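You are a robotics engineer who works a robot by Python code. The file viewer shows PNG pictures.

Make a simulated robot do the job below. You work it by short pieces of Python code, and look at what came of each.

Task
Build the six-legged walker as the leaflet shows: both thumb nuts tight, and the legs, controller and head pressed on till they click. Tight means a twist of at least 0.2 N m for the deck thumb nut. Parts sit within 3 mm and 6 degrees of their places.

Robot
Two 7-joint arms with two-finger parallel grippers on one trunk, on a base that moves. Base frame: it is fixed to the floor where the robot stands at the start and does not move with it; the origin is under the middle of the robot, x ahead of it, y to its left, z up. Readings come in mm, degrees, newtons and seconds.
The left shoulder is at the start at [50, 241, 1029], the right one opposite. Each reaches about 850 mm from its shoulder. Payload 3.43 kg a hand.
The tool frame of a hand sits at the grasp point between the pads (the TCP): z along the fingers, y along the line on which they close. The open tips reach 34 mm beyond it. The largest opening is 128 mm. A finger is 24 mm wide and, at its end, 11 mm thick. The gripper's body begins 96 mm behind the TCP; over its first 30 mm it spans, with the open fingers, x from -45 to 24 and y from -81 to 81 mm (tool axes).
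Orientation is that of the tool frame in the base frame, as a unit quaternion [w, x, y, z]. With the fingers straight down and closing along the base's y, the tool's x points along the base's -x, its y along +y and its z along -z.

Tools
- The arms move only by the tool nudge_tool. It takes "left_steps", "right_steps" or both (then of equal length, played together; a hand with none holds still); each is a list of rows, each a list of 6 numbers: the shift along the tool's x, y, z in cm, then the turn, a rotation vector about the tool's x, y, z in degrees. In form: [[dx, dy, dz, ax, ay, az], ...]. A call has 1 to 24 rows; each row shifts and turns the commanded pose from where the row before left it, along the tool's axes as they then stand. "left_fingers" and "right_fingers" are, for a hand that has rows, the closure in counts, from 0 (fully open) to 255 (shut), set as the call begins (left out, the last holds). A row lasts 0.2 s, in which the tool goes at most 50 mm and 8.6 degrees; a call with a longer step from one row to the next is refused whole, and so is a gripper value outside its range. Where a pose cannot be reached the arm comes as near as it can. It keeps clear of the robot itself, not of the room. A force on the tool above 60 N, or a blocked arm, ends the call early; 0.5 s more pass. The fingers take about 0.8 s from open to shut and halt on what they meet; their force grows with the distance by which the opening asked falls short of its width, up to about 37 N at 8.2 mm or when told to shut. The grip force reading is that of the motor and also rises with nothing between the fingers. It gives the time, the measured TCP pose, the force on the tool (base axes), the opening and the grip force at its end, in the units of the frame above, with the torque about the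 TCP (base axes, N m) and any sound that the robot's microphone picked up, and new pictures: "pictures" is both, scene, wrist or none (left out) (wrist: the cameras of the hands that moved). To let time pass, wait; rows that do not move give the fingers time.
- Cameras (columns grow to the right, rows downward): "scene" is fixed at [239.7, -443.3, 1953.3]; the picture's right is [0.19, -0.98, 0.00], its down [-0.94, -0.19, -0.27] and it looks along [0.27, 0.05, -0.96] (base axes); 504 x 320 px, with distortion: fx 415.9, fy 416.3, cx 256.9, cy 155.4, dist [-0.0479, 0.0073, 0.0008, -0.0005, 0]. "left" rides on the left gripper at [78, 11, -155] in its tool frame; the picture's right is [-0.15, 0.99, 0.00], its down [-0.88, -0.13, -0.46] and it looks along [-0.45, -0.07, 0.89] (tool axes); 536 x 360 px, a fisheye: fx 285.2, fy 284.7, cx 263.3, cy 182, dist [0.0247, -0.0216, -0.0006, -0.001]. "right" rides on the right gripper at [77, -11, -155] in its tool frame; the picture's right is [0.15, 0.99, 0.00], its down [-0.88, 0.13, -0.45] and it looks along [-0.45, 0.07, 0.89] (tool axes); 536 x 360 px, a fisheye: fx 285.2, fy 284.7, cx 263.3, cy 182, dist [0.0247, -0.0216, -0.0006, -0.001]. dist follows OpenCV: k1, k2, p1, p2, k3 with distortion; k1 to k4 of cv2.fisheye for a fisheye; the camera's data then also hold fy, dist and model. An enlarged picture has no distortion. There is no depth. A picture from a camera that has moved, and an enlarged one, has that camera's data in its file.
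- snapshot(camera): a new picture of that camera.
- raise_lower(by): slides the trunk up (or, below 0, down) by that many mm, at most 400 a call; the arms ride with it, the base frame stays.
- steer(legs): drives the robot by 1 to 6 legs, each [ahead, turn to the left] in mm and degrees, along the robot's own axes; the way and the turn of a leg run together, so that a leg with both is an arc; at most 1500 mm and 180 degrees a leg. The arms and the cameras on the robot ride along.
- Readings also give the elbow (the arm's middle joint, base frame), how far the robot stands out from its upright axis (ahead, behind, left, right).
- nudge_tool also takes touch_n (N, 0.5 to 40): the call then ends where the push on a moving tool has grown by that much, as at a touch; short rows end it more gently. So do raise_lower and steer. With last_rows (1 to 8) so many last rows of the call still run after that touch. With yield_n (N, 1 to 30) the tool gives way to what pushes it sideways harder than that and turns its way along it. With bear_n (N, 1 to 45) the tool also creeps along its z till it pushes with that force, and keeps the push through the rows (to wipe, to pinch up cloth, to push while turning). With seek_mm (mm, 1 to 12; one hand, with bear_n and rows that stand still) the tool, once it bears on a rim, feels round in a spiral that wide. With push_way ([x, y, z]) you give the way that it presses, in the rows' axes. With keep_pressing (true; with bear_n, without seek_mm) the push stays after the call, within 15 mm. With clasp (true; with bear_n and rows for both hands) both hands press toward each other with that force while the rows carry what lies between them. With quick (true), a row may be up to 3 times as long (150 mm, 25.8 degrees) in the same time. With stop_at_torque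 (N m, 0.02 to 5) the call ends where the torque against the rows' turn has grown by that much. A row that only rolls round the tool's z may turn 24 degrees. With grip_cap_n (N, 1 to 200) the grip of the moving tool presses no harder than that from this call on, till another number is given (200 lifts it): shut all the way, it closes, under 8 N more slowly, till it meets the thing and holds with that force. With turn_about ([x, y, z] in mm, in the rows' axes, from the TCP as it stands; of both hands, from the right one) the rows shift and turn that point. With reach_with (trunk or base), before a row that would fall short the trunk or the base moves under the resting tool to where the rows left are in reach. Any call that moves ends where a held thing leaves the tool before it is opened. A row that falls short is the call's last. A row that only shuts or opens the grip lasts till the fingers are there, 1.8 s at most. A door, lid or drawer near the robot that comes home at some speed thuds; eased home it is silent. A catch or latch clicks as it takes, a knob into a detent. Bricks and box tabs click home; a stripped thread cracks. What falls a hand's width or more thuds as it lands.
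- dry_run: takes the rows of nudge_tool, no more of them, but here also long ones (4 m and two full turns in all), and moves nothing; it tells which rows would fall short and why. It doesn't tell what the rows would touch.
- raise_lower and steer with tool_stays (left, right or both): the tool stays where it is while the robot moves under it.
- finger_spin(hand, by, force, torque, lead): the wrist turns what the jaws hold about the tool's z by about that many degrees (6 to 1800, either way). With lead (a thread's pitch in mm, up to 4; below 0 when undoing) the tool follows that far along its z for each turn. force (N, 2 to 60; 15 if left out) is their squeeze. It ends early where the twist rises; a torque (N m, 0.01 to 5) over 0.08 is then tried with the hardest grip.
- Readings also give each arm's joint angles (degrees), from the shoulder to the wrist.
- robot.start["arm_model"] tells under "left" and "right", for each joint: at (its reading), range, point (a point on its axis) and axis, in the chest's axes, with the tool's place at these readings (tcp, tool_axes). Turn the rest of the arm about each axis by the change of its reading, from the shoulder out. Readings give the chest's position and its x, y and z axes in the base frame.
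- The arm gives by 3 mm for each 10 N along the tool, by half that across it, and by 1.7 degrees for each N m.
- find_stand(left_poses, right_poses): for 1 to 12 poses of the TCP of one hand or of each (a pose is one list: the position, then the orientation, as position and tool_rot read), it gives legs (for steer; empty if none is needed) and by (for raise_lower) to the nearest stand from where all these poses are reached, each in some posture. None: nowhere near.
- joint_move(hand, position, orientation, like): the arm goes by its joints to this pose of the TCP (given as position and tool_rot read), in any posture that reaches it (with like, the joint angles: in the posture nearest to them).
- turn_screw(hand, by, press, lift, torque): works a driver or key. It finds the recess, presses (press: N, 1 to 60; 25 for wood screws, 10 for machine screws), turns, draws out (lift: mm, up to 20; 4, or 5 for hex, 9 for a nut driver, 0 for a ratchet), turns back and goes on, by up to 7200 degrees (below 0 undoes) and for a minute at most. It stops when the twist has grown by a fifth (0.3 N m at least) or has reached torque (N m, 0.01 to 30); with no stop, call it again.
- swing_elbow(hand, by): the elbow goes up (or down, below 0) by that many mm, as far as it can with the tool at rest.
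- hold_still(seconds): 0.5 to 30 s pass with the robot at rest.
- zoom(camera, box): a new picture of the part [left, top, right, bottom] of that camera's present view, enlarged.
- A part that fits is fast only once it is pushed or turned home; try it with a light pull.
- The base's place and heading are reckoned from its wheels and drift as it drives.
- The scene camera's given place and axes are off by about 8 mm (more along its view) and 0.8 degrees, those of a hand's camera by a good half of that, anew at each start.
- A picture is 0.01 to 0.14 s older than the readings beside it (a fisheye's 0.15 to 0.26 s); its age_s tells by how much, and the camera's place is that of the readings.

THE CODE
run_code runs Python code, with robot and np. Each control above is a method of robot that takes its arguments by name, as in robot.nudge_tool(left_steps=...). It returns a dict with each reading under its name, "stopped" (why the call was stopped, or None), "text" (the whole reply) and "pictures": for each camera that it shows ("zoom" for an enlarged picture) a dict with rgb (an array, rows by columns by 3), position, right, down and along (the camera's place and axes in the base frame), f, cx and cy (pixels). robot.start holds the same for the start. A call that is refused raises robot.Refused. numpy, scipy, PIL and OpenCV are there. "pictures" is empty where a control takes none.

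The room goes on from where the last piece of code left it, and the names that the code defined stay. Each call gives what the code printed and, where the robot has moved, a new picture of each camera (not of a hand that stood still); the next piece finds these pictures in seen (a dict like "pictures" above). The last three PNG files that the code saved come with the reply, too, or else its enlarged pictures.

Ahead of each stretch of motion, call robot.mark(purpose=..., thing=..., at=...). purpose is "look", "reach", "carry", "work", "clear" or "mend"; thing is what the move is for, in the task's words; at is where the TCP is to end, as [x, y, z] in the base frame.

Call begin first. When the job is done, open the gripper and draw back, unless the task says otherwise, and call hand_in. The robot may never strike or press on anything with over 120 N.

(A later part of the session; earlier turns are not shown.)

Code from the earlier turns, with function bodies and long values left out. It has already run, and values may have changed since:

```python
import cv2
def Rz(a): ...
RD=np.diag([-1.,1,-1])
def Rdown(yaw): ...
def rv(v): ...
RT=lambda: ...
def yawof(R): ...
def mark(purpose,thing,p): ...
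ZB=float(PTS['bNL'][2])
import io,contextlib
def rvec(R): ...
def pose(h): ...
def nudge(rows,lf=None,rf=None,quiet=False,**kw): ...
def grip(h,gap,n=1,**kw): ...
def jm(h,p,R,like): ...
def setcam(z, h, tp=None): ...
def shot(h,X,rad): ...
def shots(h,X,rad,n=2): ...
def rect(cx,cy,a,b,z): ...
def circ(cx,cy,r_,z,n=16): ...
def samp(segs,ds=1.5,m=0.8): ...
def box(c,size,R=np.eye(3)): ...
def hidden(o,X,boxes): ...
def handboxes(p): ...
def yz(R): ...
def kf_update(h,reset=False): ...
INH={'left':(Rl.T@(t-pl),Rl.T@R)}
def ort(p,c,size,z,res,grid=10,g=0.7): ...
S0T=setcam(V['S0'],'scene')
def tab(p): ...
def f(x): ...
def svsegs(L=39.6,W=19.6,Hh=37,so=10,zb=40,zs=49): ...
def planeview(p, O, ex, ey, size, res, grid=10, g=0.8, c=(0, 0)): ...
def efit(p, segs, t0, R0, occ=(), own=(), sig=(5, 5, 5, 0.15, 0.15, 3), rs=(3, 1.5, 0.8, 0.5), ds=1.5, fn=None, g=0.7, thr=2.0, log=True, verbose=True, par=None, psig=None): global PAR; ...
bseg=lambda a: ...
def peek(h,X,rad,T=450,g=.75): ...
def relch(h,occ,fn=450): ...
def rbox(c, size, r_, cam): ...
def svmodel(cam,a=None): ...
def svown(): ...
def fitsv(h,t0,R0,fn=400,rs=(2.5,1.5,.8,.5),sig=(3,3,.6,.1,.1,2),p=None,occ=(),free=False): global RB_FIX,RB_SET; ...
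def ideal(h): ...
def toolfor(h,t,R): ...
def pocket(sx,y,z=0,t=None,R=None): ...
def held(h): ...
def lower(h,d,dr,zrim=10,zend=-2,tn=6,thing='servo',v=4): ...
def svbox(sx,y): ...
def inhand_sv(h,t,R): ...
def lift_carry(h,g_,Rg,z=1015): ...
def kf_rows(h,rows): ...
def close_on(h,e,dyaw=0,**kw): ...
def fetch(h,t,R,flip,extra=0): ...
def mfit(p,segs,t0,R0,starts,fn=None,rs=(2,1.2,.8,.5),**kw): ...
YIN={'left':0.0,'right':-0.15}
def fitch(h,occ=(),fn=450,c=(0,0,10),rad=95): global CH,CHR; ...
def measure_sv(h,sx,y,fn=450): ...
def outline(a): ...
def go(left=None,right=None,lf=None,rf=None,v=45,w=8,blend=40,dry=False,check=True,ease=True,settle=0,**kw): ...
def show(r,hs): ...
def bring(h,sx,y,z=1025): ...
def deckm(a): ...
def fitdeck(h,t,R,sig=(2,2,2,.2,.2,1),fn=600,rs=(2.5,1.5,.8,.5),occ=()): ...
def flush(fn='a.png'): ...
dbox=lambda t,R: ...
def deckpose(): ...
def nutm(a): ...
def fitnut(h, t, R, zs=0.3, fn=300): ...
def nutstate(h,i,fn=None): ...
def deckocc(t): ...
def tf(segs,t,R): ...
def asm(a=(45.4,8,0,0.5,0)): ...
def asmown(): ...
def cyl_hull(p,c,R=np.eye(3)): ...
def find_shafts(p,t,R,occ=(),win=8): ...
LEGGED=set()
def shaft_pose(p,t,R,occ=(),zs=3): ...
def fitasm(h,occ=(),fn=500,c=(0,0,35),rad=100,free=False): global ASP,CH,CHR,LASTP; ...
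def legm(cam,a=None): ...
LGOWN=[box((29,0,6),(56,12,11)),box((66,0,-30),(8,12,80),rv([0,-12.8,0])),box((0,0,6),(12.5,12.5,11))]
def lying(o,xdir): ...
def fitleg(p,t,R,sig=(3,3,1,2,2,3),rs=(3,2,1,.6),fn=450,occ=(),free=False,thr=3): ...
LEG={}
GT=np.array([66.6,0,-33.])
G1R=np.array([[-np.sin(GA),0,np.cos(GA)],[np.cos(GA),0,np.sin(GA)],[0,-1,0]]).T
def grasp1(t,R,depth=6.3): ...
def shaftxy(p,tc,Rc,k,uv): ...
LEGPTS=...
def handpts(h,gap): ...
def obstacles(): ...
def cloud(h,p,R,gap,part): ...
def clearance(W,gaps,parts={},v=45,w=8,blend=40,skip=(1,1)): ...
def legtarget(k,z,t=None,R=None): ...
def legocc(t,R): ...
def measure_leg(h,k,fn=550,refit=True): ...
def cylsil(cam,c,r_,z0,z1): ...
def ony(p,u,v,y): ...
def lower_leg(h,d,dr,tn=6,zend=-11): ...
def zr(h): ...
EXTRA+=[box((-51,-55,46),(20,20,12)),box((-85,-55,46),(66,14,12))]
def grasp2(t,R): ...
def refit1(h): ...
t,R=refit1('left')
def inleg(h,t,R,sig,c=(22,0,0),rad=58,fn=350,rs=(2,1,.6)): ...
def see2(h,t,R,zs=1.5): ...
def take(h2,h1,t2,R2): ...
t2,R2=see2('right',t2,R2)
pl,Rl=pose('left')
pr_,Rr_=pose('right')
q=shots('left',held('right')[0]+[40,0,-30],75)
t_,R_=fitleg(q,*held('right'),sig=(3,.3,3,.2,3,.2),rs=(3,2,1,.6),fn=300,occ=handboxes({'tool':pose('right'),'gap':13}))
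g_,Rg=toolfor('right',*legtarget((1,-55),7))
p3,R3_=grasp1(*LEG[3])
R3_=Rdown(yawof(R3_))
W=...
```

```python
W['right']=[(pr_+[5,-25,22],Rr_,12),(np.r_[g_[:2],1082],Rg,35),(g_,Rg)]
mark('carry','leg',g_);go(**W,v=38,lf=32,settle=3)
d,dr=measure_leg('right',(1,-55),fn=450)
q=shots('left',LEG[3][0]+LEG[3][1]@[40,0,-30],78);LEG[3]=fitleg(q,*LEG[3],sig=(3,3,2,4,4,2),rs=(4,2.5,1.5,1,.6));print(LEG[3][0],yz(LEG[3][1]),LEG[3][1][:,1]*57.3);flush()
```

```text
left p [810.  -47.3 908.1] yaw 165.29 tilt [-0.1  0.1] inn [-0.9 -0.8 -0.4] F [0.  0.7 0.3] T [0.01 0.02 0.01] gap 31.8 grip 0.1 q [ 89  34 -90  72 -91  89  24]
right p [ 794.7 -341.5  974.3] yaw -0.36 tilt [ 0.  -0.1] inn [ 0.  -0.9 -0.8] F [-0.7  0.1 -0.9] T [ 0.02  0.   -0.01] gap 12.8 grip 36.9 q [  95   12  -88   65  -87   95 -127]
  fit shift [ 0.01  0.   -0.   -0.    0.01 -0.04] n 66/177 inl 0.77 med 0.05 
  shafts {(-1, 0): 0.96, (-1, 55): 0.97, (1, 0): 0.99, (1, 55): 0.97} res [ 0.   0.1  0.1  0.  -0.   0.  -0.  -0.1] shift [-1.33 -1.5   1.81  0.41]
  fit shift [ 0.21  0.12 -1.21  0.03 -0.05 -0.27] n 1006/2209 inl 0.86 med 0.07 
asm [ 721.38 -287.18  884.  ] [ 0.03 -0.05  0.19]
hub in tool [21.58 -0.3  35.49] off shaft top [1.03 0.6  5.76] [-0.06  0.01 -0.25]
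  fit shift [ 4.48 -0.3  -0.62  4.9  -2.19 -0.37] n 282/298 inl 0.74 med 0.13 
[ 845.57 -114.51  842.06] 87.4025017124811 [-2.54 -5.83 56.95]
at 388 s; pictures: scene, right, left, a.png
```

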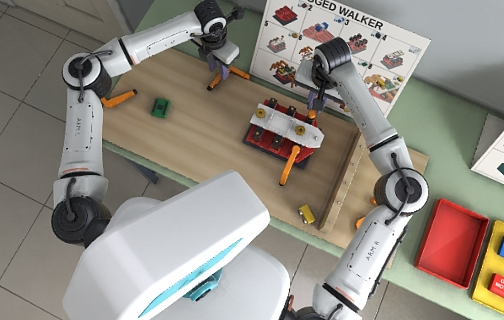

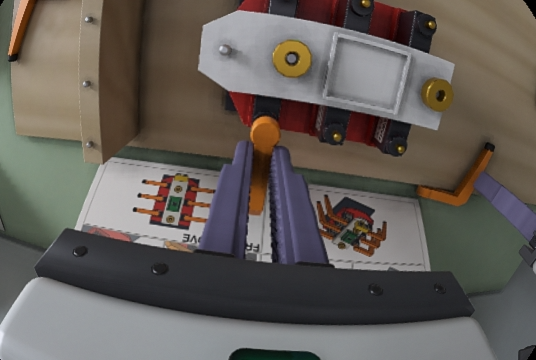

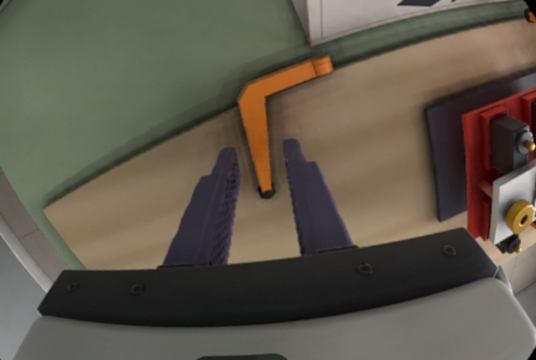

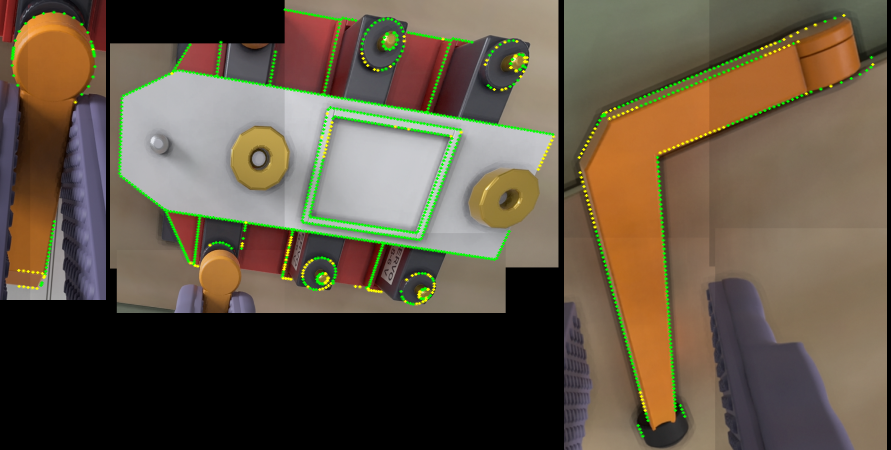

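```python
def seat(h,k,d,dr):
    r=lower_leg(h,d,dr,tn=8,zend=-13);snap='snap' in r['text']
    d,dr=measure_leg(h,k,fn=None,refit=False)
    if not snap: print('NO SNAP');return False
    return finish(h,k)
def finish(h,k):
    mark('work','leg',pose(h)[0]);z0=zr(h)
    r=nudge({h:[[0,0,0.15,0,0,0]]*2+[[0]*6]+[[0,0,-0.17,0,0,0]]*3+[[0]*6]*2},quiet=True);F=r[h+'_mean force'];print('pull',F,'rose',round(zr(h)-z0,2),[l for l in r['text'].split('\n') if 'heard' in l])
    return F,zr(h)-z0
print(seat('right',(1,-55),d,dr))
def orange(p):
    im=cv2.GaussianBlur(p['rgb'].astype(np.float32),(0,0),.7);f=(im[...,0]-im[...,2])/(im.sum(2)+30);v=np.clip((f-0.16)/0.2,0,1)*200+20
    q=dict(p);q['rgb']=np.dstack([v,v,v]).astype(np.uint8);return q
def fitleg_o(p,t,R,sig,fn=400,rs=(5,3,2,1,.6),occ=()):
    cam=R.T@(p['position']-t)
    return efit(orange(p),legm(cam),t,R,own=LGOWN,occ=occ,sig=sig,rs=rs,fn=fn,g=1,ds=1.2,thr=15,log=False)
t0,R0=lying((843,-114),87.6);R0=rv([3,3,0])@R0;t0[2]=837
t,R=fitleg_o(q,t0,R0,(3,3,2,3,3,2));print(t,yz(R),R[:,1]*57.3,'heights',[round((t+R@a)[2]-ZB,1) for a in(np.array([0,0,6.]),np.array([60,0,3.]),GT,np.array([75.5,0,-77]))])
t_,R_=fitleg_o(S0T,t,R,(3,3,.1,.1,.1,.3),rs=(3,2,1));print(t_-t);flush()
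```

```text
right p [ 793.6 -340.3  962.2] yaw -0.03 tilt [0.4 0. ] inn [-0.1  1.7  6.6] F [ 0.  -0.5 -0.3] T [-0.02 -0.06  0.  ] gap 12.8 grip 36.9 q [  94   13  -88   67  -88   94 -127]
  t 390.0 stopped stopped in row 9 (right hand): the force on the tool changed by as much as was asked; the commanded pose now lies on the row's line, as far along as the tool got ['heard: snap']
  shafts {(-1, 0): 0.96, (-1, 55): 0.96, (1, 0): 0.99, (1, 55): 0.97} res [-0.   0.   0.1 -0.  -0.   0.1 -0.  -0.1] shift [0.11 1.62 1.18 0.04]
  fit shift [ 0.16 -0.02 -1.05 -0.05  0.05 -0.25] n 977/2209 inl 0.86 med 0.06 
asm [ 721.65 -285.58  884.13] [-0.05  0.05 -0.02]
hub in tool [21.58 -0.3  35.49] off shaft top [-0.05  0.23 -6.6 ] [ 0.01 -0.33  0.29]
pull [-2.01, 0.73, -4.54] rose 0.61 []
([-2.01, 0.73, -4.54], np.float64(0.6098861835089338))
  fit shift [ 0.42 -0.75 -0.83 -0.44 -1.   -0.42] n 202/235 inl 0.77 med 0.07 
[ 843.42 -114.75  836.17] 87.14935616601748 [ 1.98 -2.58 57.21] heights [np.float64(2.6), np.float64(5.3), np.float64(6.9), np.float64(8.9)]
  fit shift [ 1.56  1.45  0.    0.02 -0.   -0.17] n 216/352 inl 0.32 med 0.39 
[1.56 1.45 0.  ]
at 392 s; pictures: scene, right, a.png
```

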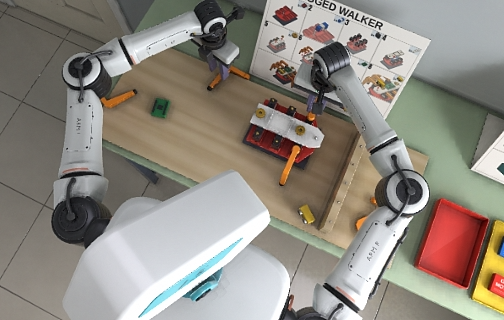

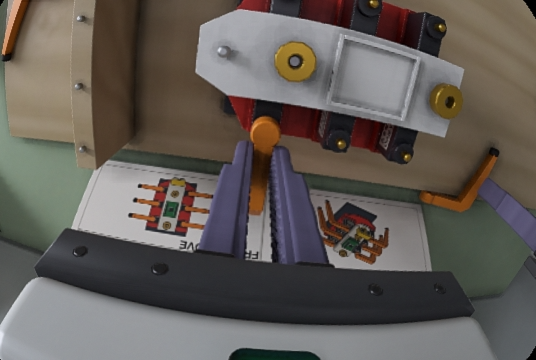

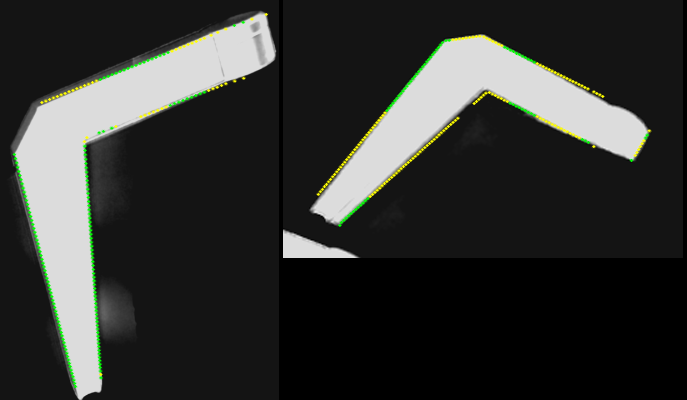

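```python
def release(h,k):
    mark('clear','leg',pose(h)[0]);nudge({h:[[0,0,0.12,0,0,0],[0]*6]},30,30,quiet=True);kf_update(h,0.05)
    LEGGED.add(k);EXTRA.extend([box((k[0]*51,k[1],47),(20,20,12)),box((k[0]*85,k[1],47),(66,14,12))])
release('right',(1,-55))
LEG[3]=(t,R)
p3,R3_=grasp1(*LEG[3]);c3=t+R@GT;R3_=Rdown(yawof(R3_));p3=np.r_[c3[:2],ZB+2.5+34]
pr_,Rr_=pose('right');mark('reach','leg',p3)
go(left=[(p3+[0,0,18],R3_,5),(p3,R3_)],right=[(pr_+[0,0,45],Rr_)],v=20,check=False)
q=shots('left',t+R@[40,0,-30],78);t,R=fitleg(q,t,R,sig=(2,2,1,2,2,2),rs=(2.5,1.5,1,.6),thr=6,fn=350);pl,Rl=pose('left');print('shin in tool',Rl.T@(t+R@GT-pl),rvec(Rl.T@R@G1R))
grip('left',0)
t,R=inleg('left',t,R,(2,2,1,3,3,3),(40,0,-30),78,rs=(3,2,1,.6));print('shin in tool',Rl.T@(t+R@GT-pl),rvec(INH['left'][1]@G1R));flush()
```

```text
left p [813.5 -46.8 869.5] yaw 164.72 tilt [-0.  0.] inn [-0.6 -0.3 -0.7] F [-0.1  0.7  1. ] T [ 0.   -0.05 -0.02] gap 31.8 grip 0.0 q [ 85  33 -91  70 -93  85  22]
right p [ 793.1 -341.6 1007.4] yaw -0.06 tilt [ 0.  -0.3] inn [-1.8 -0.3 -0.1] F [ 0.8  0.2 -0.1] T [-0.01  0.03 -0.02] gap 29.9 grip 0.2 q [  98   12  -86   64  -86   98 -128]
  fit shift [ 1.08  0.28  0.61  3.39 -1.44 -0.17] n 207/246 inl 0.86 med 0.05 
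shin in tool [ 1.32 -0.53 25.34] [ 5.59 -2.06  0.01]
left p [813.4 -46.9 869.4] yaw 164.73 tilt [-0.  0.] inn [-0.2 -0.1 -0.3] F [-0.2  0.3  1. ] T [ 0.04 -0.03  0.02] gap 15.1 grip 37.2 q [ 85  33 -91  70 -93  85  22]
  fit shift [-1.33 -0.86 -0.06 -2.67  0.   -0.32] n 229/298 inl 0.85 med 0.04 
shin in tool [ 0.52  0.14 28.57] [ 3.01 -1.33  0.35]
at 395 s; pictures: scene, right, left, a.png
```

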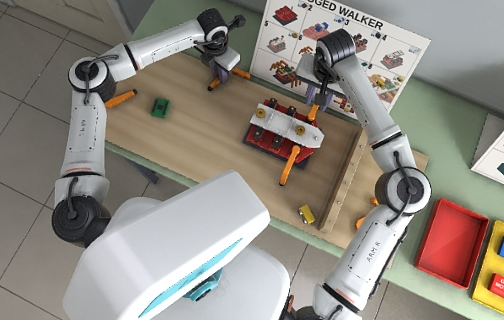

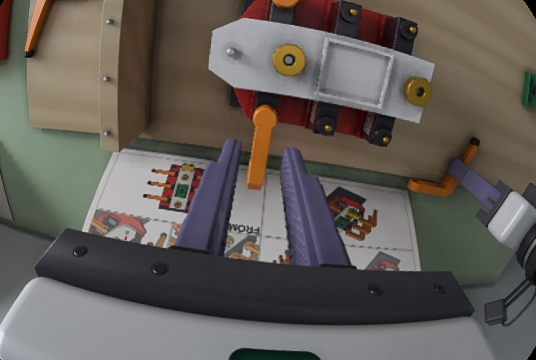

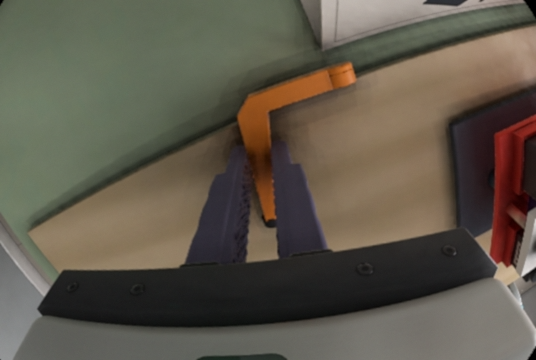

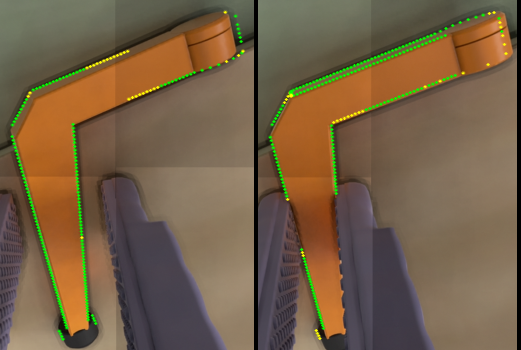

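```python
def refit_shin(h,tilt_y=0,z=28,fn=300):
    p_,R_=pose(h);R0=R_@rv([0,tilt_y,0])@G1R.T;t0=p_+R_@[0,0,z]-R0@GT
    t,R=inleg(h,t0,R0,(2,2,1,1,1,1.5),(40,0,-30),78,rs=(3,2,1,.6),fn=fn);print('shin in tool',R_.T@(t+R@GT-p_),rvec(INH[h][1]@G1R));return t,R
t,R=refit_shin('left',-2,28.5)
def meet(h1,h2,HO,W1,W2pre,v=38):
    hp,hR=toolfor(h1,*HO);g_,Rg=grasp2(*HO)
    W={h1:W1+[(hp,hR)],h2:W2pre+[(g_+[0,0,70],Rg,15),(g_+[0,0,32],Rg)]}
    clearance(W,{},{h1:LEGPTS},v=v);return W,g_
pl,Rl=pose('left');pr_,Rr_=pose('right')
HOL=(np.array([690,-165,1030.]),Rz(0))
W,g_=meet('left','right',HOL,[(pl+[-25,0,115],Rl,45)],[(pr_+[-30,15,110],Rr_,40)]);go(**W,dry=True);flush()
```

```text
fit shift [ 0.35 -0.62  0.13  0.32 -0.78 -0.22] n 196/225 inl 0.88 med 0.11 
shin in tool [ 0.71  0.34 28.39] [ 0.52 -1.34  0.21]
('left', 'board') [15, 52, 90, 99, 99, 99, 99, 98, 96, 95, 95, 96, 97, 99, 99, 99, 99, 99, 96]
('left', 'chassis') [76, 85, 79, 66, 58, 54, 55, 58, 63, 69, 72, 71, 66, 60, 56, 47, 37, 29, 26]
('left', 'leaflet') [24, 49, 75, 93, 99, 99, 99, 99, 99, 99, 99, 99, 99, 99, 99, 99, 99, 99, 99]
hands [99, 99, 99, 99, 99, 99, 99, 99, 99, 92, 76, 63, 55, 50, 50, 50, 37, 25, 20]
19 rows; every row is in reach
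at 395 s; pictures: scene, a.png
```

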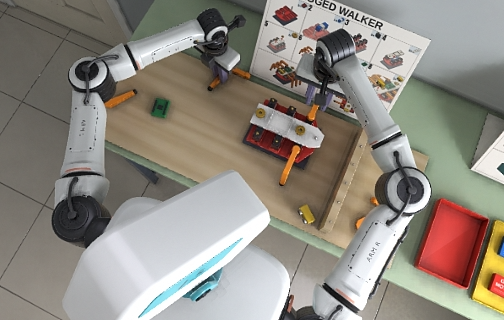

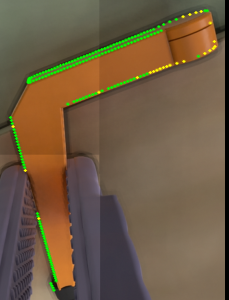

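```python
mark('carry','leg',g_);go(**W,v=38,settle=2)
def see_both(h1,h2):
    t,R=inleg(h1,*held(h1),(1,.7,1,.3,1.5,.3),(40,0,-30),78,fn=300,rs=(2,1,.6));print('by holder',t,rvec(R@Rz(-yz(R))),yz(R))
    best=None
    for dy in(-3,0,3):
        q=shots(h2,t+R@[22,0,0],58) if best is None else q
        b=io.StringIO()
        with contextlib.redirect_stdout(b): t2,R2=fitleg(q,t+[0,dy,0],R,sig=(3,3,1,1,.2,2),fn=None,rs=(3,2,1,.6),thr=5)
        L=b.getvalue();s_=int(L.split(' n ')[1].split('/')[0])*float(L.split('inl ')[1].split()[0])
        if best is None or s_>best[0]: best=(s_,t2,R2)
    t2,R2=fitleg(q,best[1],best[2],sig=(3,3,1,1,.2,2),fn=350,rs=(1.2,.8,.6),thr=4);print('by taker',t2,rvec(R2@Rz(-yz(R2))),yz(R2));return t2,R2
t2,R2=see_both('left','right');flush()
```

```text
left p [ 758.2 -135.6  995.7] yaw 89.61 tilt [ -0.7 -57.3] inn [ 1.   1.5 -0.1] F [-1.1 -0.2 -1.8] T [-0.01  0.01  0.03] gap 15.1 grip 37.0 q [  46   46  -48   74  -28   72 -104]
right p [ 710.1 -164.6 1096. ] yaw -0.00 tilt [0.1 0.1] inn [-1.1  0.6  1.2] F [1.1 0.7 1.7] T [ 0.03 -0.    0.  ] gap 29.9 grip 0.0 q [ 112  -14  -87   49  -72  101 -116]
  fit shift [-0.22  0.26  0.28 -0.19  0.35  0.04] n 227/298 inl 0.69 med 0.10 
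by holder [ 690.63 -163.79 1030.27] [-0.23  0.39  0.  ] 0.17161719722732613
  fit shift [-0.46 -0.05  0.79 -0.02 -0.04  0.03] n 205/274 inl 0.94 med 0.09 
by taker [ 690.51 -164.21 1032.08] [-1.32  0.32  0.  ] -0.9010644343070612
at 399 s; pictures: scene, right, left, a.png
```

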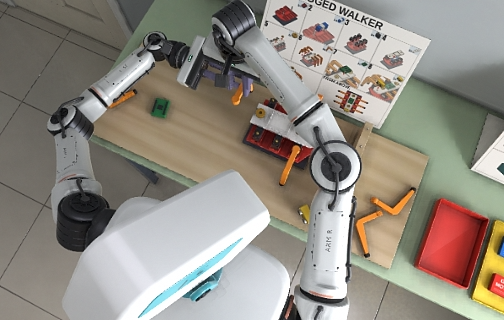

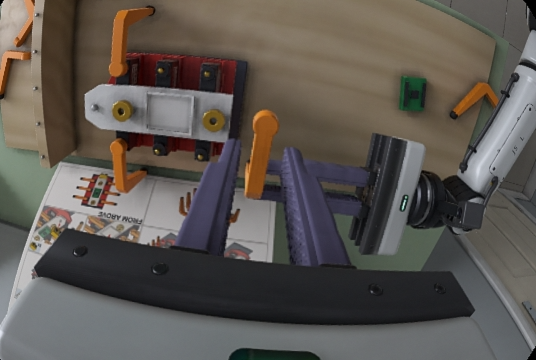

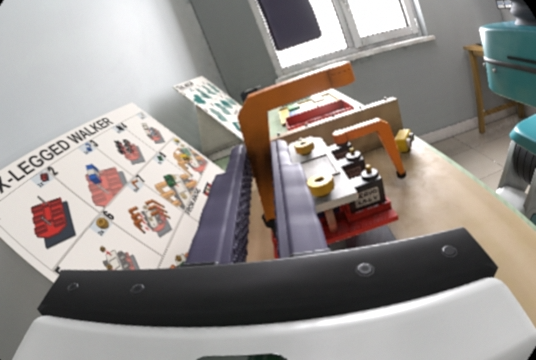

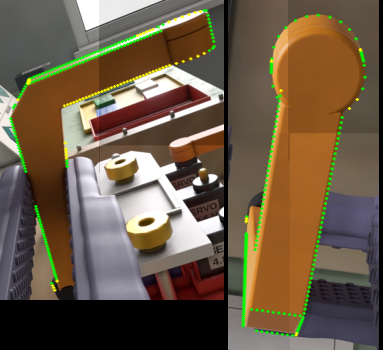

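```python
def handover(h2,h1,t2,R2):
    zt=held(h1)[0][2];g_,Rg=grasp2(np.r_[t2[:2],zt],R2)
    mark('reach','leg',g_);go(**{h2:[(g_+[0,0,18],Rg,4),(g_,Rg)]},v=14,check=False,settle=1)
    t2,R2=see2(h2,np.r_[t2[:2],zt],R2,zs=.5);p_,R_=pose(h2);e=R_.T@(t2-p_);print('in tool',e,yz(R2)-yawof(R_));assert abs(e[1])<3 and 18<e[0]<25
    take(h2,h1,t2,R2)
handover('right','left',t2,R2)
pl,Rl=pose('left');pr_,Rr_=pose('right')
g_,Rg=toolfor('right',*legtarget((1,0),7))
p1,R1_=grasp1(*LEG[1]);R1_=Rdown(yawof(R1_));p1[2]=ZB+3+34;print(p1,yawof(R1_))
W={'right':[(pr_+[5,-25,22],Rr_,12),(np.r_[g_[:2],1085],Rg,35),(g_,Rg)],'left':[(pl+[0,55,0],Rl,25),((700,80,1010),Rdown(190),60),(p1+[0,0,110],R1_,30),(p1+[0,0,38],R1_)]}
clearance(W,{},{'right':LEGPTS},v=45,w=8.4);go(**W,w=8.4,dry=True);flush()
```

```text
right p [ 712.  -163.7 1063.9] yaw -0.89 tilt [-0.1  0. ] inn [0.6 0.1 1.5] F [-0.2  0.3  0.6] T [ 0.01 -0.01  0.  ] gap 29.9 grip 0.1 q [ 108  -13  -89   51  -74   98 -114]
  fit shift [-0.05  0.75  0.07 -0.05 -0.05 -0.46] n 197/274 inl 0.85 med 0.11 
seen [-0.05  0.75  0.07] -0.46055195398092297
in tool [21.47 -0.06 33.59] -0.47573125163792496
right p [ 712.  -163.9 1063.8] yaw -0.90 tilt [-0.2  0. ] inn [ 0.2 -0.6 -0.3] F [-1.1 -1.2  0. ] T [-0.03  0.04 -0.04] gap 12.8 grip 37.4 q [ 108  -14  -89   51  -74   99 -114]
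left p [ 758.4 -135.4  996. ] yaw 89.57 tilt [ -0.7 -57.3] inn [0.4 0.4 0.6] F [ 0.4  1.  -0.2] T [ 0.01 -0.01  0.  ] gap 36.1 grip 0.0 q [  46   45  -48   74  -28   73 -104]
  fit shift [-0.16  0.01  0.22 -0.01 -0.04  0.02] n 71/211 inl 0.85 med 0.06 
in tool [21.63 -0.14 33.37] [ 0.01 -0.04 -0.02]
[628.01 189.11 870.33] -38.12605774253848
('right', 'board') [99, 99, 99, 99, 99, 99, 99, 99, 99, 99, 99, 99, 99, 99, 99, 99, 99, 99, 99, 99, 99, 99, 99, 99, 93, 85, 78, 70, 63, 55, 47, 40, 32, 27, 24]
('right', 'chassis') [24, 21, 20, 22, 24, 25, 26, 26, 25, 25, 26, 27, 29, 31, 34, 37, 41, 44, 47, 49, 50, 50, 51, 51, 51, 49, 46, 41, 33, 26, 18, 10, 3, 0, 0]
('right', 'leaflet') [99, 99, 99, 99, 99, 99, 99, 99, 99, 99, 99, 99, 99, 99, 99, 99, 96, 92, 87, 81, 76, 71, 66, 62, 58, 54, 51, 47, 43, 39, 35, 32, 28, 25, 24]
('right', 'leg(1, -55)') [99, 99, 99, 99, 99, 99, 99, 99, 99, 99, 99, 95, 90, 84, 79, 73, 68, 62, 56, 50, 44, 39, 36, 36, 36, 36, 36, 36, 36, 36, 36, 32, 28, 27, 27]
hands [19, 54, 69, 82, 96, 99, 99, 99, 99, 99, 99, 99, 99, 99, 99, 99, 99, 99, 99, 99, 99, 99, 99, 99, 99, 99, 99, 99, 99, 99, 99, 99, 99, 99, 99]
35 rows; every row is in reach
at 402 s; pictures: scene, right, left, a.png
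```

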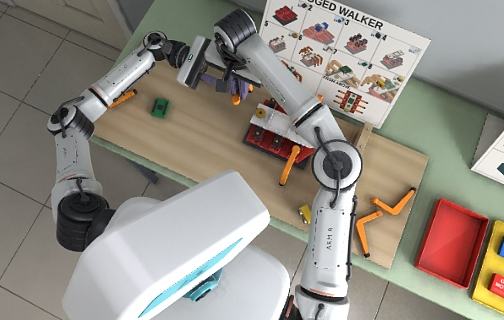

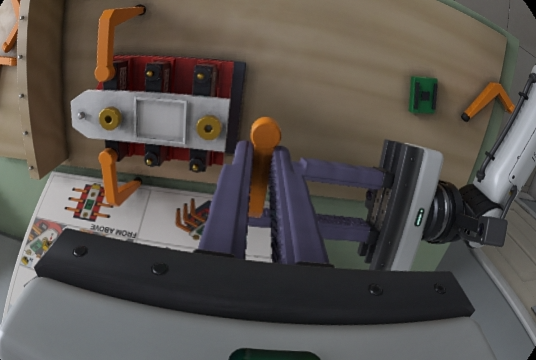

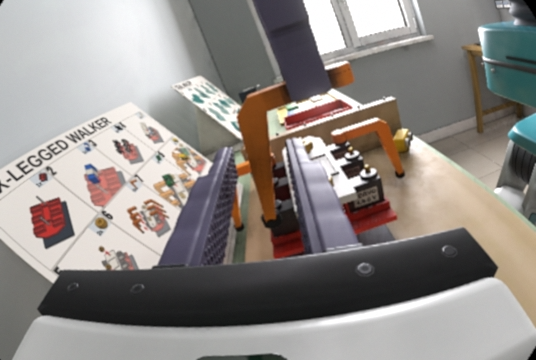

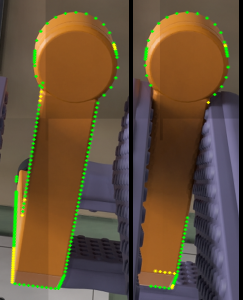

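```python
mark('carry','leg',g_);go(**W,w=8.4,lf=32,settle=2)
d,dr=measure_leg('right',(1,0),fn=400)
def fit_lying(h,t,R,fn=400):
    q=shots(h,t+R@[40,0,-30],80);best=None
    for a,b,dz in((0,0,0),(0,4,-4),(0,-4,-4),(4,0,-4),(-4,0,-4),(4,4,-6),(-4,4,-6),(4,-4,-6),(-4,-4,-6)):
        R0=rv([a,b,0])@R;t0=t+R@GT-R0@GT+[0,0,dz/3]
        o=io.StringIO()
        with contextlib.redirect_stdout(o): t2,R2=fitleg(q,t0,R0,sig=(3,3,2,2,2,2),fn=None,rs=(4,2.5,1.5,.8),thr=9)
        L=o.getvalue();s_=int(L.split(' n ')[1].split('/')[0])*float(L.split('inl ')[1].split()[0])
        if best is None or s_>best[0]: best=(s_,t2,R2)
    t,R=fitleg(q,best[1],best[2],sig=(3,3,2,2,2,2),fn=fn,rs=(1,.8,.6),thr=6)
    print(t,yz(R),R[:,1]*57.3,'heights',[round(float((t+R@a)[2]-ZB),1) for a in(np.array([0,0,6.]),np.array([60,0,3.]),GT,np.array([75.5,0,-77]))]);return t,R
LEG[1]=fit_lying('left',*LEG[1]);flush()
```

```text
left p [628.4 188.5 908.2] yaw -38.13 tilt [ 0.  -0.1] inn [-0.2 -1.8  0.1] F [0.2 0.1 0.2] T [-0.02 -0.    0.03] gap 31.9 grip 0.1 q [ 65  85 -66 106 -92  90 162]
right p [ 794.9 -285.7  974.2] yaw -0.01 tilt [-0.   0.1] inn [ 0.8  1.  -0.1] F [-0.4  0.1 -1. ] T [-0.05 -0.02  0.01] gap 12.8 grip 37.4 q [  99    3  -95   57  -80   91 -127]
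  fit shift [-0.1  -0.02 -0.   -0.    0.    0.16] n 65/211 inl 0.89 med 0.04 
  shafts {(-1, 55): 0.98, (1, 55): 0.99} res [ 0.  0. -0. -0.] shift [-0.45 -0.2   2.05  0.38]
  fit shift [-0.03  0.11 -1.3   0.12  0.21 -0.31] n 890/2209 inl 0.86 med 0.05 
asm [ 721.17 -285.67  884.88] [0.12 0.21 0.04]
hub in tool [21.73 -0.16 33.38] off shaft top [0.9  0.55 7.12] [ 0.05 -0.02  0.12]
  fit shift [ 0.02 -0.27 -0.8   1.25 -0.92  0.06] n 282/298 inl 0.74 med 0.14 
[626.59 265.92 844.55] -115.97128976200803 [-0.14 -0.66 57.3 ] heights [11.2, 10.5, 10.4, 10.1]
at 410 s; pictures: scene, right, left, a.png
```

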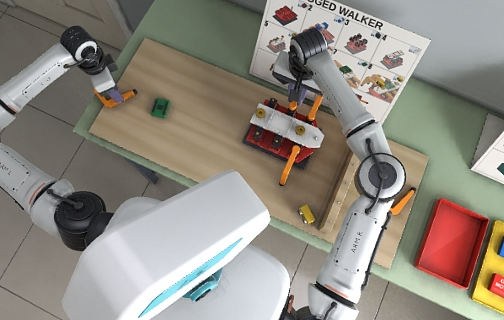

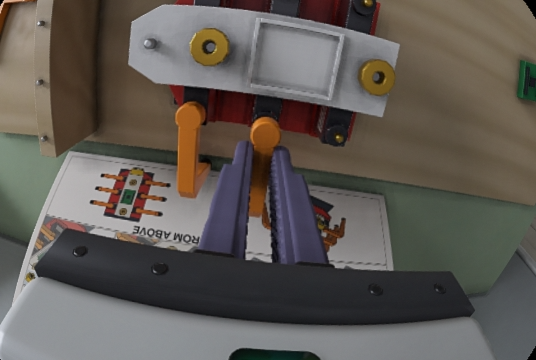

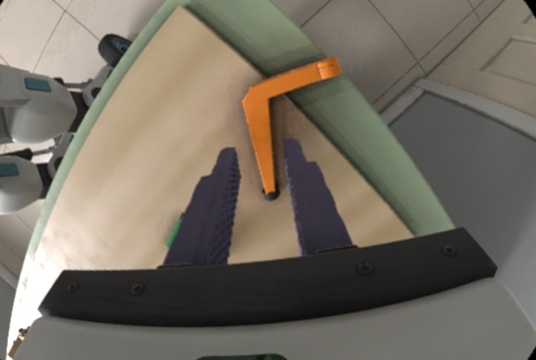

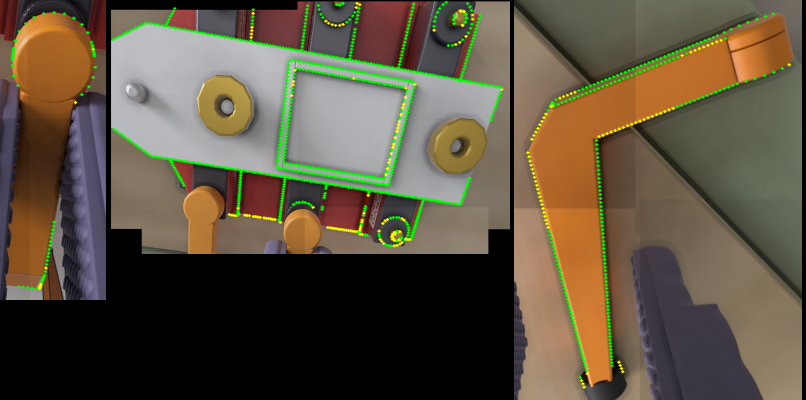

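```python
res_=seat('right',(1,0),d,dr);assert res_ and res_[1]<1.5
release('right',(1,0))
def pickleg(h,k,other=None):
    t,R=LEG[k];p_,R_=grasp1(t,R);R_=Rdown(yawof(R_));pg=np.r_[(t+R@GT)[:2],ZB+2.5+34];mark('reach','leg',pg)
    W={h:[(pg+[0,0,18],R_,5),(pg,R_)]}
    if other: p2,R2=pose(other);W[other]=[(p2+[0,0,45],R2)]
    go(**W,v=20,check=False)
    q=shots(h,t+R@[40,0,-30],78);t,R=fitleg(q,t,R,sig=(2,2,1,1,1,2),rs=(3,2,1,.6),thr=6,fn=None);p_,R_=pose(h);e=R_.T@(t+R@GT-p_);print('shin in tool',e);assert abs(e[1])<4
    nudge({h:[[0,e[1]/10 if abs(e[1])>1 else 0,0,0,0,0]]},0,0)
    return refit_shin(h,0,29)
pickleg('left',1,'right')
pl,Rl=pose('left');pr_,Rr_=pose('right')
W,g_=meet('left','right',HOL,[(pl+[0,0,100],Rl@rv([0,0,15]),30),((700,70,1005),Rdown(195),60)],[(pr_+[-30,15,110],Rr_,40)],v=45);go(**W,w=8.4,dry=True);flush()
```

```text
right p [ 793.6 -286.2  959.9] yaw -0.10 tilt [0.2 0.1] inn [-0.4  0.1  5.9] F [-1.8  0.7  0. ] T [ 0.05 -0.29 -0.05] gap 12.8 grip 36.9 q [  98    4  -96   58  -81   89 -126]
  t 412.8 stopped stopped in row 9 (right hand): the force on the tool changed by as much as was asked; the commanded pose now lies on the row's line, as far along as the tool got ['heard: snap']
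  shafts {(-1, 55): 0.96, (1, 55): 0.97} res [ 0.  0. -0. -0.] shift [ 0.01 -0.3   1.13  0.23]
  fit shift [-0.01  0.09 -1.34  0.08  0.21 -0.29] n 862/2209 inl 0.86 med 0.05 
asm [ 721.17 -285.89  884.67] [ 0.08  0.21 -0.02]
hub in tool [21.73 -0.16 33.38] off shaft top [-0.2   0.36 -7.01] [ 0.1  -0.22  0.11]
pull [-1.52, 1.26, -2.33] rose -0.02 []
left p [627.  190.9 869.3] yaw -38.29 tilt [-0. -0.] inn [-0.2 -1.4 -1. ] F [ 0.1  0.8 -0.1] T [-0.01 -0.05 -0.01] gap 31.9 grip 0.0 q [ 61  85 -69 105 -94  83 162]
right p [ 794.1 -287.6 1005.5] yaw -0.10 tilt [0.2 0.1] inn [-0.6  0.5  0.6] F [-0.2  1.7 -0.1] T [-0.01 -0.05 -0.01] gap 29.6 grip 0.1 q [ 102    3  -94   56  -79   94 -128]
  fit shift [-1.14  0.77  0.25 -1.14 -0.1  -0.2 ] n 220/236 inl 0.90 med 0.13 
shin in tool [ 1.95  0.38 23.91]
left p [627.  190.8 868.9] yaw -38.36 tilt [ 0.  -0.1] inn [ 0.1 -0.3 -1.1] F [ 0.3 -0.4  1.1] T [-0.02 -0.    0.  ] gap 15.2 grip 37.1 q [ 61  85 -68 105 -94  83 161]
  fit shift [-0.47  0.78  0.31 -0.5   0.12  0.49] n 219/236 inl 0.66 med 0.16 
shin in tool [ 0.36  0.72 28.05] [ 0.47 -0.21 -0.49]
('left', 'board') [20, 64, 92, 99, 99, 99, 99, 99, 99, 99, 99, 99, 99, 99, 99, 99, 99, 99, 99, 99, 99, 99, 99, 99, 99, 99, 99, 99, 99, 99, 99, 99, 99, 99, 99]
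('left', 'chassis') [99, 99, 99, 99, 99, 99, 99, 99, 99, 99, 99, 99, 99, 99, 99, 99, 99, 99, 99, 99, 99, 99, 99, 99, 99, 99, 99, 99, 94, 83, 70, 56, 42, 31, 27]
hands [99, 99, 99, 99, 99, 99, 99, 99, 99, 99, 99, 99, 99, 99, 99, 99, 99, 99, 99, 99, 99, 99, 99, 95, 77, 62, 52, 44, 38, 34, 29, 26, 24, 21, 20]
33 rows; right hand would fall short: row 21 (row 21: the arm would meet the robot's body; short by 11.0 mm and 0.0 degrees; another posture of the arm reaches the last pose; with reach_with the robot looks for a place from which the rows are in reach)
at 417 s; pictures: scene, right, left, a.png
```

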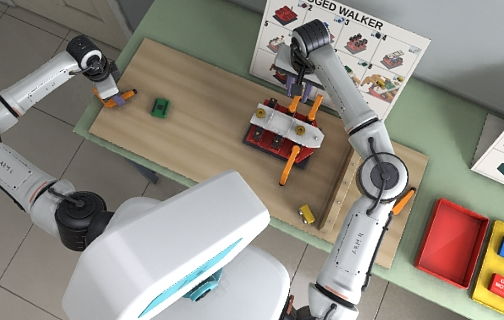

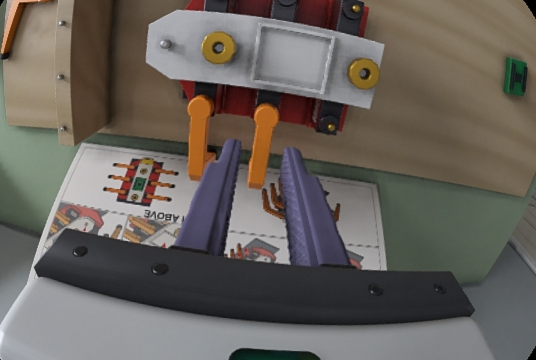

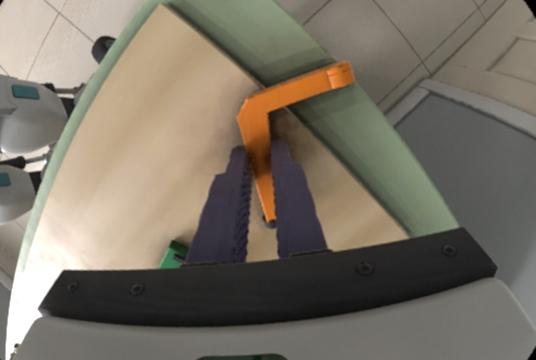

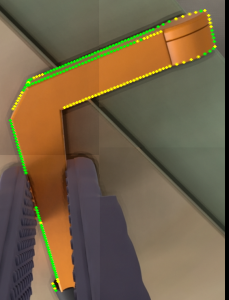

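```python
HOL=(np.array([690,-195,1040.]),Rz(0))
W,g_=meet('left','right',HOL,[(pl+[0,0,100],Rl@rv([0,0,15]),30),((700,55,1010),Rdown(195),60)],[(pr_+[-30,5,125],Rr_,40)],v=45);go(**W,w=8.4,dry=True);flush()
```

```text
('left', 'board') [20, 64, 92, 99, 99, 99, 99, 99, 99, 99, 99, 99, 99, 99, 99, 99, 99, 99, 99, 99, 99, 99, 99, 99, 99, 99, 99, 99, 99, 99, 99, 99, 99, 99, 99]
('left', 'chassis') [99, 99, 99, 99, 99, 99, 99, 99, 99, 99, 99, 99, 99, 99, 99, 99, 99, 99, 99, 99, 99, 99, 99, 99, 99, 99, 97, 86, 73, 58, 44, 29, 17, 12, 13]
hands [99, 99, 99, 99, 99, 99, 99, 99, 99, 99, 99, 99, 99, 99, 99, 99, 99, 99, 99, 99, 99, 99, 99, 99, 83, 68, 56, 47, 40, 34, 29, 26, 24, 21, 20]
33 rows; every row is in reach
at 417 s; pictures: scene, a.png
```

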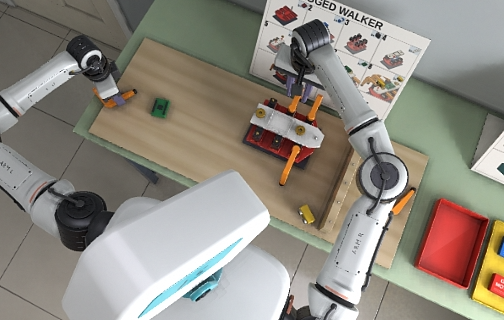

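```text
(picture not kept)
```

```python
mark('carry','leg',g_);go(**W,w=8.4,settle=2)
t2,R2=see_both('left','right');flush()
```

```text
left p [ 757.  -166.2 1006.8] yaw 89.68 tilt [ -0.4 -57.3] inn [-0.5 -0.4  1.2] F [ 0.5 -0.6 -0.3] T [ 0.04 -0.03  0.01] gap 15.3 grip 36.5 q [ 43  42 -41  78 -37  70 -98]
right p [ 711.6 -195.3 1104.4] yaw -0.04 tilt [-0. -0.] inn [ 1.3  0.5 -0.1] F [-0.7 -1.   0. ] T [-0.03  0.   -0.01] gap 29.6 grip 0.1 q [ 112   -9  -87   54  -72  102 -115]
  fit shift [ 0.24 -0.1   0.07 -0.05  0.46 -0.01] n 238/298 inl 0.73 med 0.11 
by holder [ 689.61 -194.51 1040.01] [-0.12  0.34  0.  ] 0.12606333804561556
  fit shift [-0.3   0.07  0.43  0.23 -0.03 -0.06] n 111/177 inl 0.86 med 0.06 
by taker [ 688.22 -196.29 1040.89] [ 0.02  0.29 -0.  ] 0.00948754960527792
at 425 s; pictures: scene, right, left, a.png
```

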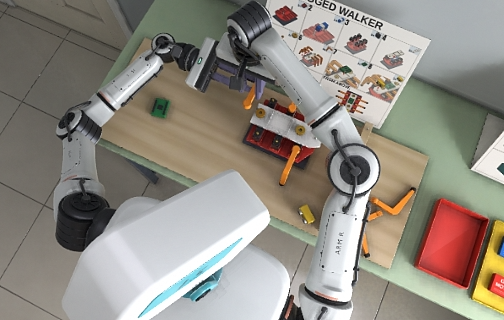

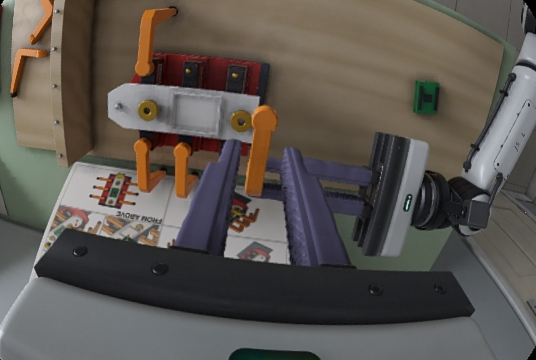

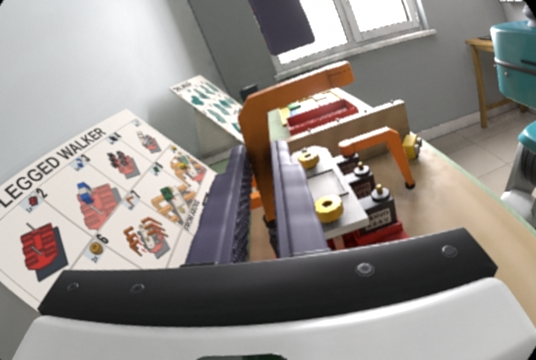

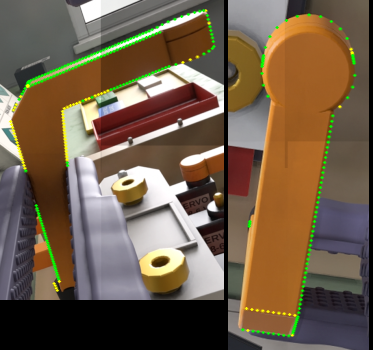

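```python
handover('right','left',t2,R2)
pl,Rl=pose('left');pr_,Rr_=pose('right')
g_,Rg=toolfor('right',*legtarget((1,55),7))
W={'right':[(pr_+[0,-22,8],Rr_,10),(np.r_[g_[:2],1080],Rg,30),(g_,Rg)],'left':[(pl+[0,70,0],Rl,30),((640,-20,1070),Rdown(180))]}
clearance(W,{},{'right':LEGPTS},v=38)
mark('carry','leg',g_);go(**W,v=38,lf=30,settle=3)
d,dr=measure_leg('right',(1,55),fn=400);flush()
```

```text
right p [ 709.3 -195.6 1073.2] yaw -0.02 tilt [-0. -0.] inn [-0.3  1.5  0.7] F [-0.2 -0.8 -0.2] T [ 0.03 -0.04 -0.01] gap 29.6 grip 0.1 q [ 109   -7  -88   60  -73   99 -112]
  fit shift [ 0.7   0.42 -0.04  0.04  0.05 -0.01] n 111/177 inl 0.86 med 0.08 
seen [ 0.7   0.42 -0.04] -0.014417076480581404
in tool [20.31 -0.22 33.26] 0.010653465850265017
right p [ 709.2 -195.4 1073.3] yaw -0.03 tilt [-0.1 -0. ] inn [-0.1  0.9  0.3] F [ 0.4  0.2 -0.5] T [-0.06 -0.01 -0.03] gap 12.8 grip 36.9 q [ 109   -7  -88   60  -73   99 -112]
left p [ 756.9 -166.3 1006.9] yaw 89.68 tilt [ -0.4 -57.3] inn [-0.2 -0.1  0.3] F [-0.1  0.9  0. ] T [-0.02  0.03 -0.03] gap 35.8 grip 0.1 q [ 43  42 -41  78 -37  69 -98]
  fit shift [ 0.29  0.01  0.27  0.   -0.07  0.  ] n 66/211 inl 0.94 med 0.05 
in tool [20.02 -0.14 32.99] [-0.   -0.07 -0.  ]
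('right', 'board') [99, 99, 99, 99, 99, 99, 99, 99, 99, 99, 99, 94, 82, 71, 60, 48, 37, 28, 25]
('right', 'chassis') [15, 19, 21, 21, 21, 23, 30, 38, 45, 50, 52, 52, 48, 41, 29, 18, 6, 0, 0]
('right', 'leaflet') [99, 99, 99, 99, 99, 99, 99, 93, 82, 72, 64, 59, 53, 47, 42, 36, 30, 26, 24]
('right', 'leg(1, 0)') [71, 62, 56, 55, 53, 51, 50, 48, 44, 39, 37, 37, 37, 37, 37, 37, 31, 28, 27]
hands [18, 59, 78, 81, 86, 93, 99, 99, 99, 99, 99, 99, 99, 99, 99, 99, 99, 99, 99]
left p [ 640.8  -19.5 1070.3] yaw 180.00 tilt [-0.1 -0. ] inn [1.  0.7 0.4] F [-1.1  0.7  0. ] T [0.   0.02 0.03] gap 30.0 grip 0.2 q [ 95  55 -68 111 -77 113  60]
right p [ 793.  -231.9  972.8] yaw -0.03 tilt [-0.1 -0. ] inn [ 0.7 -1.9 -1.3] F [-0.3 -0.6 -0.5] T [-0.01  0.01 -0.01] gap 12.8 grip 37.5 q [  98   -8  -97   44  -78   90 -128]
  fit shift [-0.06 -0.03  0.01 -0.   -0.02  0.21] n 65/211 inl 0.95 med 0.08 
  shafts {} res [] shift [0. 0. 0. 0.]
  fit shift [-0.23 -0.67  0.2   0.27  0.27  0.04] n 760/2209 inl 0.85 med 0.07 
asm [ 720.93 -286.56  884.88] [0.27 0.27 0.02]
hub in tool [20.07 -0.16 32.98] off shaft top [ 0.39 -0.37  6.  ] [-0.04  0.02  0.16]
at 432 s; pictures: scene, right, left, a.png
```

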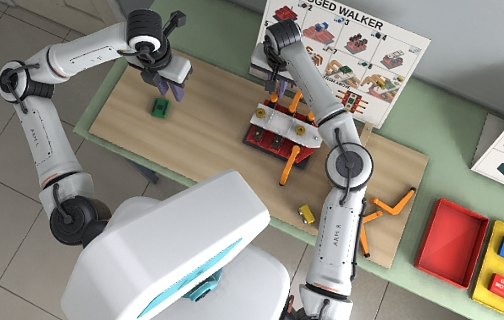

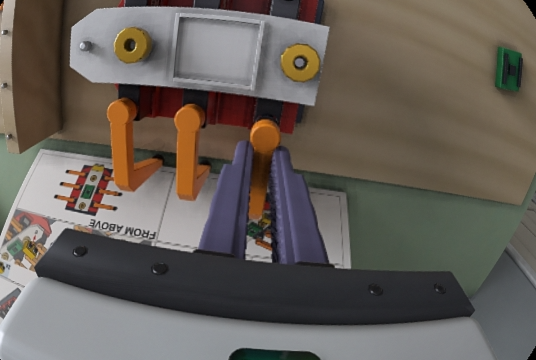

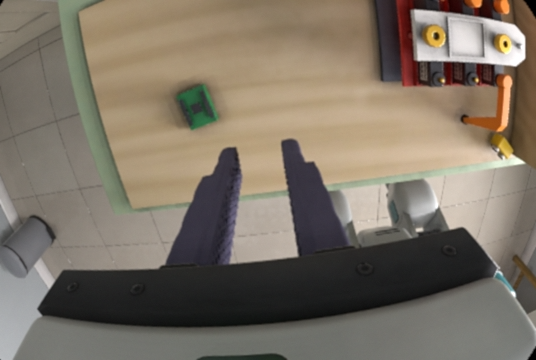

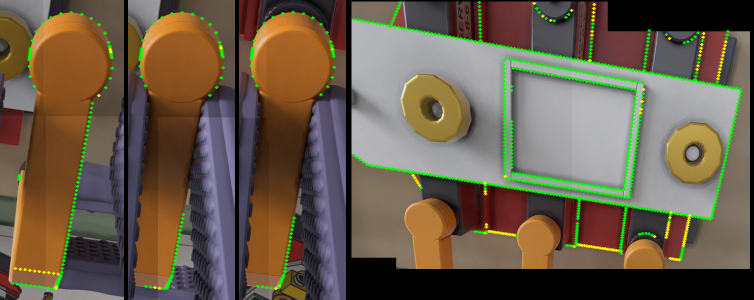

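```python
res_=seat('right',(1,55),d,dr);assert res_ and res_[1]<1.5
release('right',(1,55))
def hoverleg(k):
    p_,R_=grasp1(*LEG[k]);return np.r_[(LEG[k][0]+LEG[k][1]@GT)[:2],ZB+37+38],Rdown(yawof(R_))
ph,Rh=hoverleg(4);pr_,Rr_=pose('right')
W={'right':[(pr_+[0,0,65],Rr_,30),(np.r_[ph[:2],1020],Rh,45),(ph,Rh)]};clearance(W,{})
mark('reach','leg',ph);go(**W,rf=32,settle=1)
LEG[4]=fit_lying('right',*LEG[4]);flush()
```

```text
right p [ 793.1 -231.5  959.1] yaw -0.11 tilt [0.1 0. ] inn [0.5 0.1 5.2] F [-1.1 -0.1  0.7] T [ 0.  -0.1  0. ] gap 12.8 grip 36.5 q [  97   -8  -98   46  -79   89 -128]
  t 434.5 stopped stopped in row 9 (right hand): the force on the tool changed by as much as was asked; the commanded pose now lies on the row's line, as far along as the tool got ['heard: snap']
  shafts {} res [] shift [0. 0. 0. 0.]
  fit shift [ 0.76 -0.42 -0.07  0.21  0.15 -0.03] n 729/2209 inl 0.90 med 0.05 
asm [ 721.69 -286.98  884.81] [ 0.21  0.15 -0.01]
hub in tool [20.07 -0.16 32.98] off shaft top [-0.01  0.41 -7.82] [ 0.02 -0.2   0.11]
pull [-1.98, -0.96, -3.84] rose -0.46 []
('right', 'chassis') [1, 41, 44, 44, 43, 43, 52, 83, 99, 99, 99, 99, 99, 99, 99]
('right', 'leg(1, 0)') [22, 48, 51, 51, 70, 99, 99, 99, 99, 99, 99, 99, 99, 99, 99]
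('right', 'leg(1, 55)') [9, 48, 54, 78, 99, 99, 99, 99, 99, 99, 99, 99, 99, 99, 99]
right p [ 684.8 -661.2  908. ] yaw -20.73 tilt [-0.2  0.1] inn [-0.6  0.4 -0.3] F [-0.4  0.7 -1.3] T [-0.03  0.    0.04] gap 31.7 grip 0.0 q [  97   68 -102  100  -88   84 -129]
  fit shift [-0.03 -0.01  0.18  0.66 -0.3   0.09] n 297/298 inl 0.80 med 0.12 
[ 660.88 -591.19  842.97] -98.30343010822739 [-1.52 -2.46 57.23] heights [9.5, 6.8, 7.2, 7.7]
at 441 s; pictures: scene, right, a.png
```

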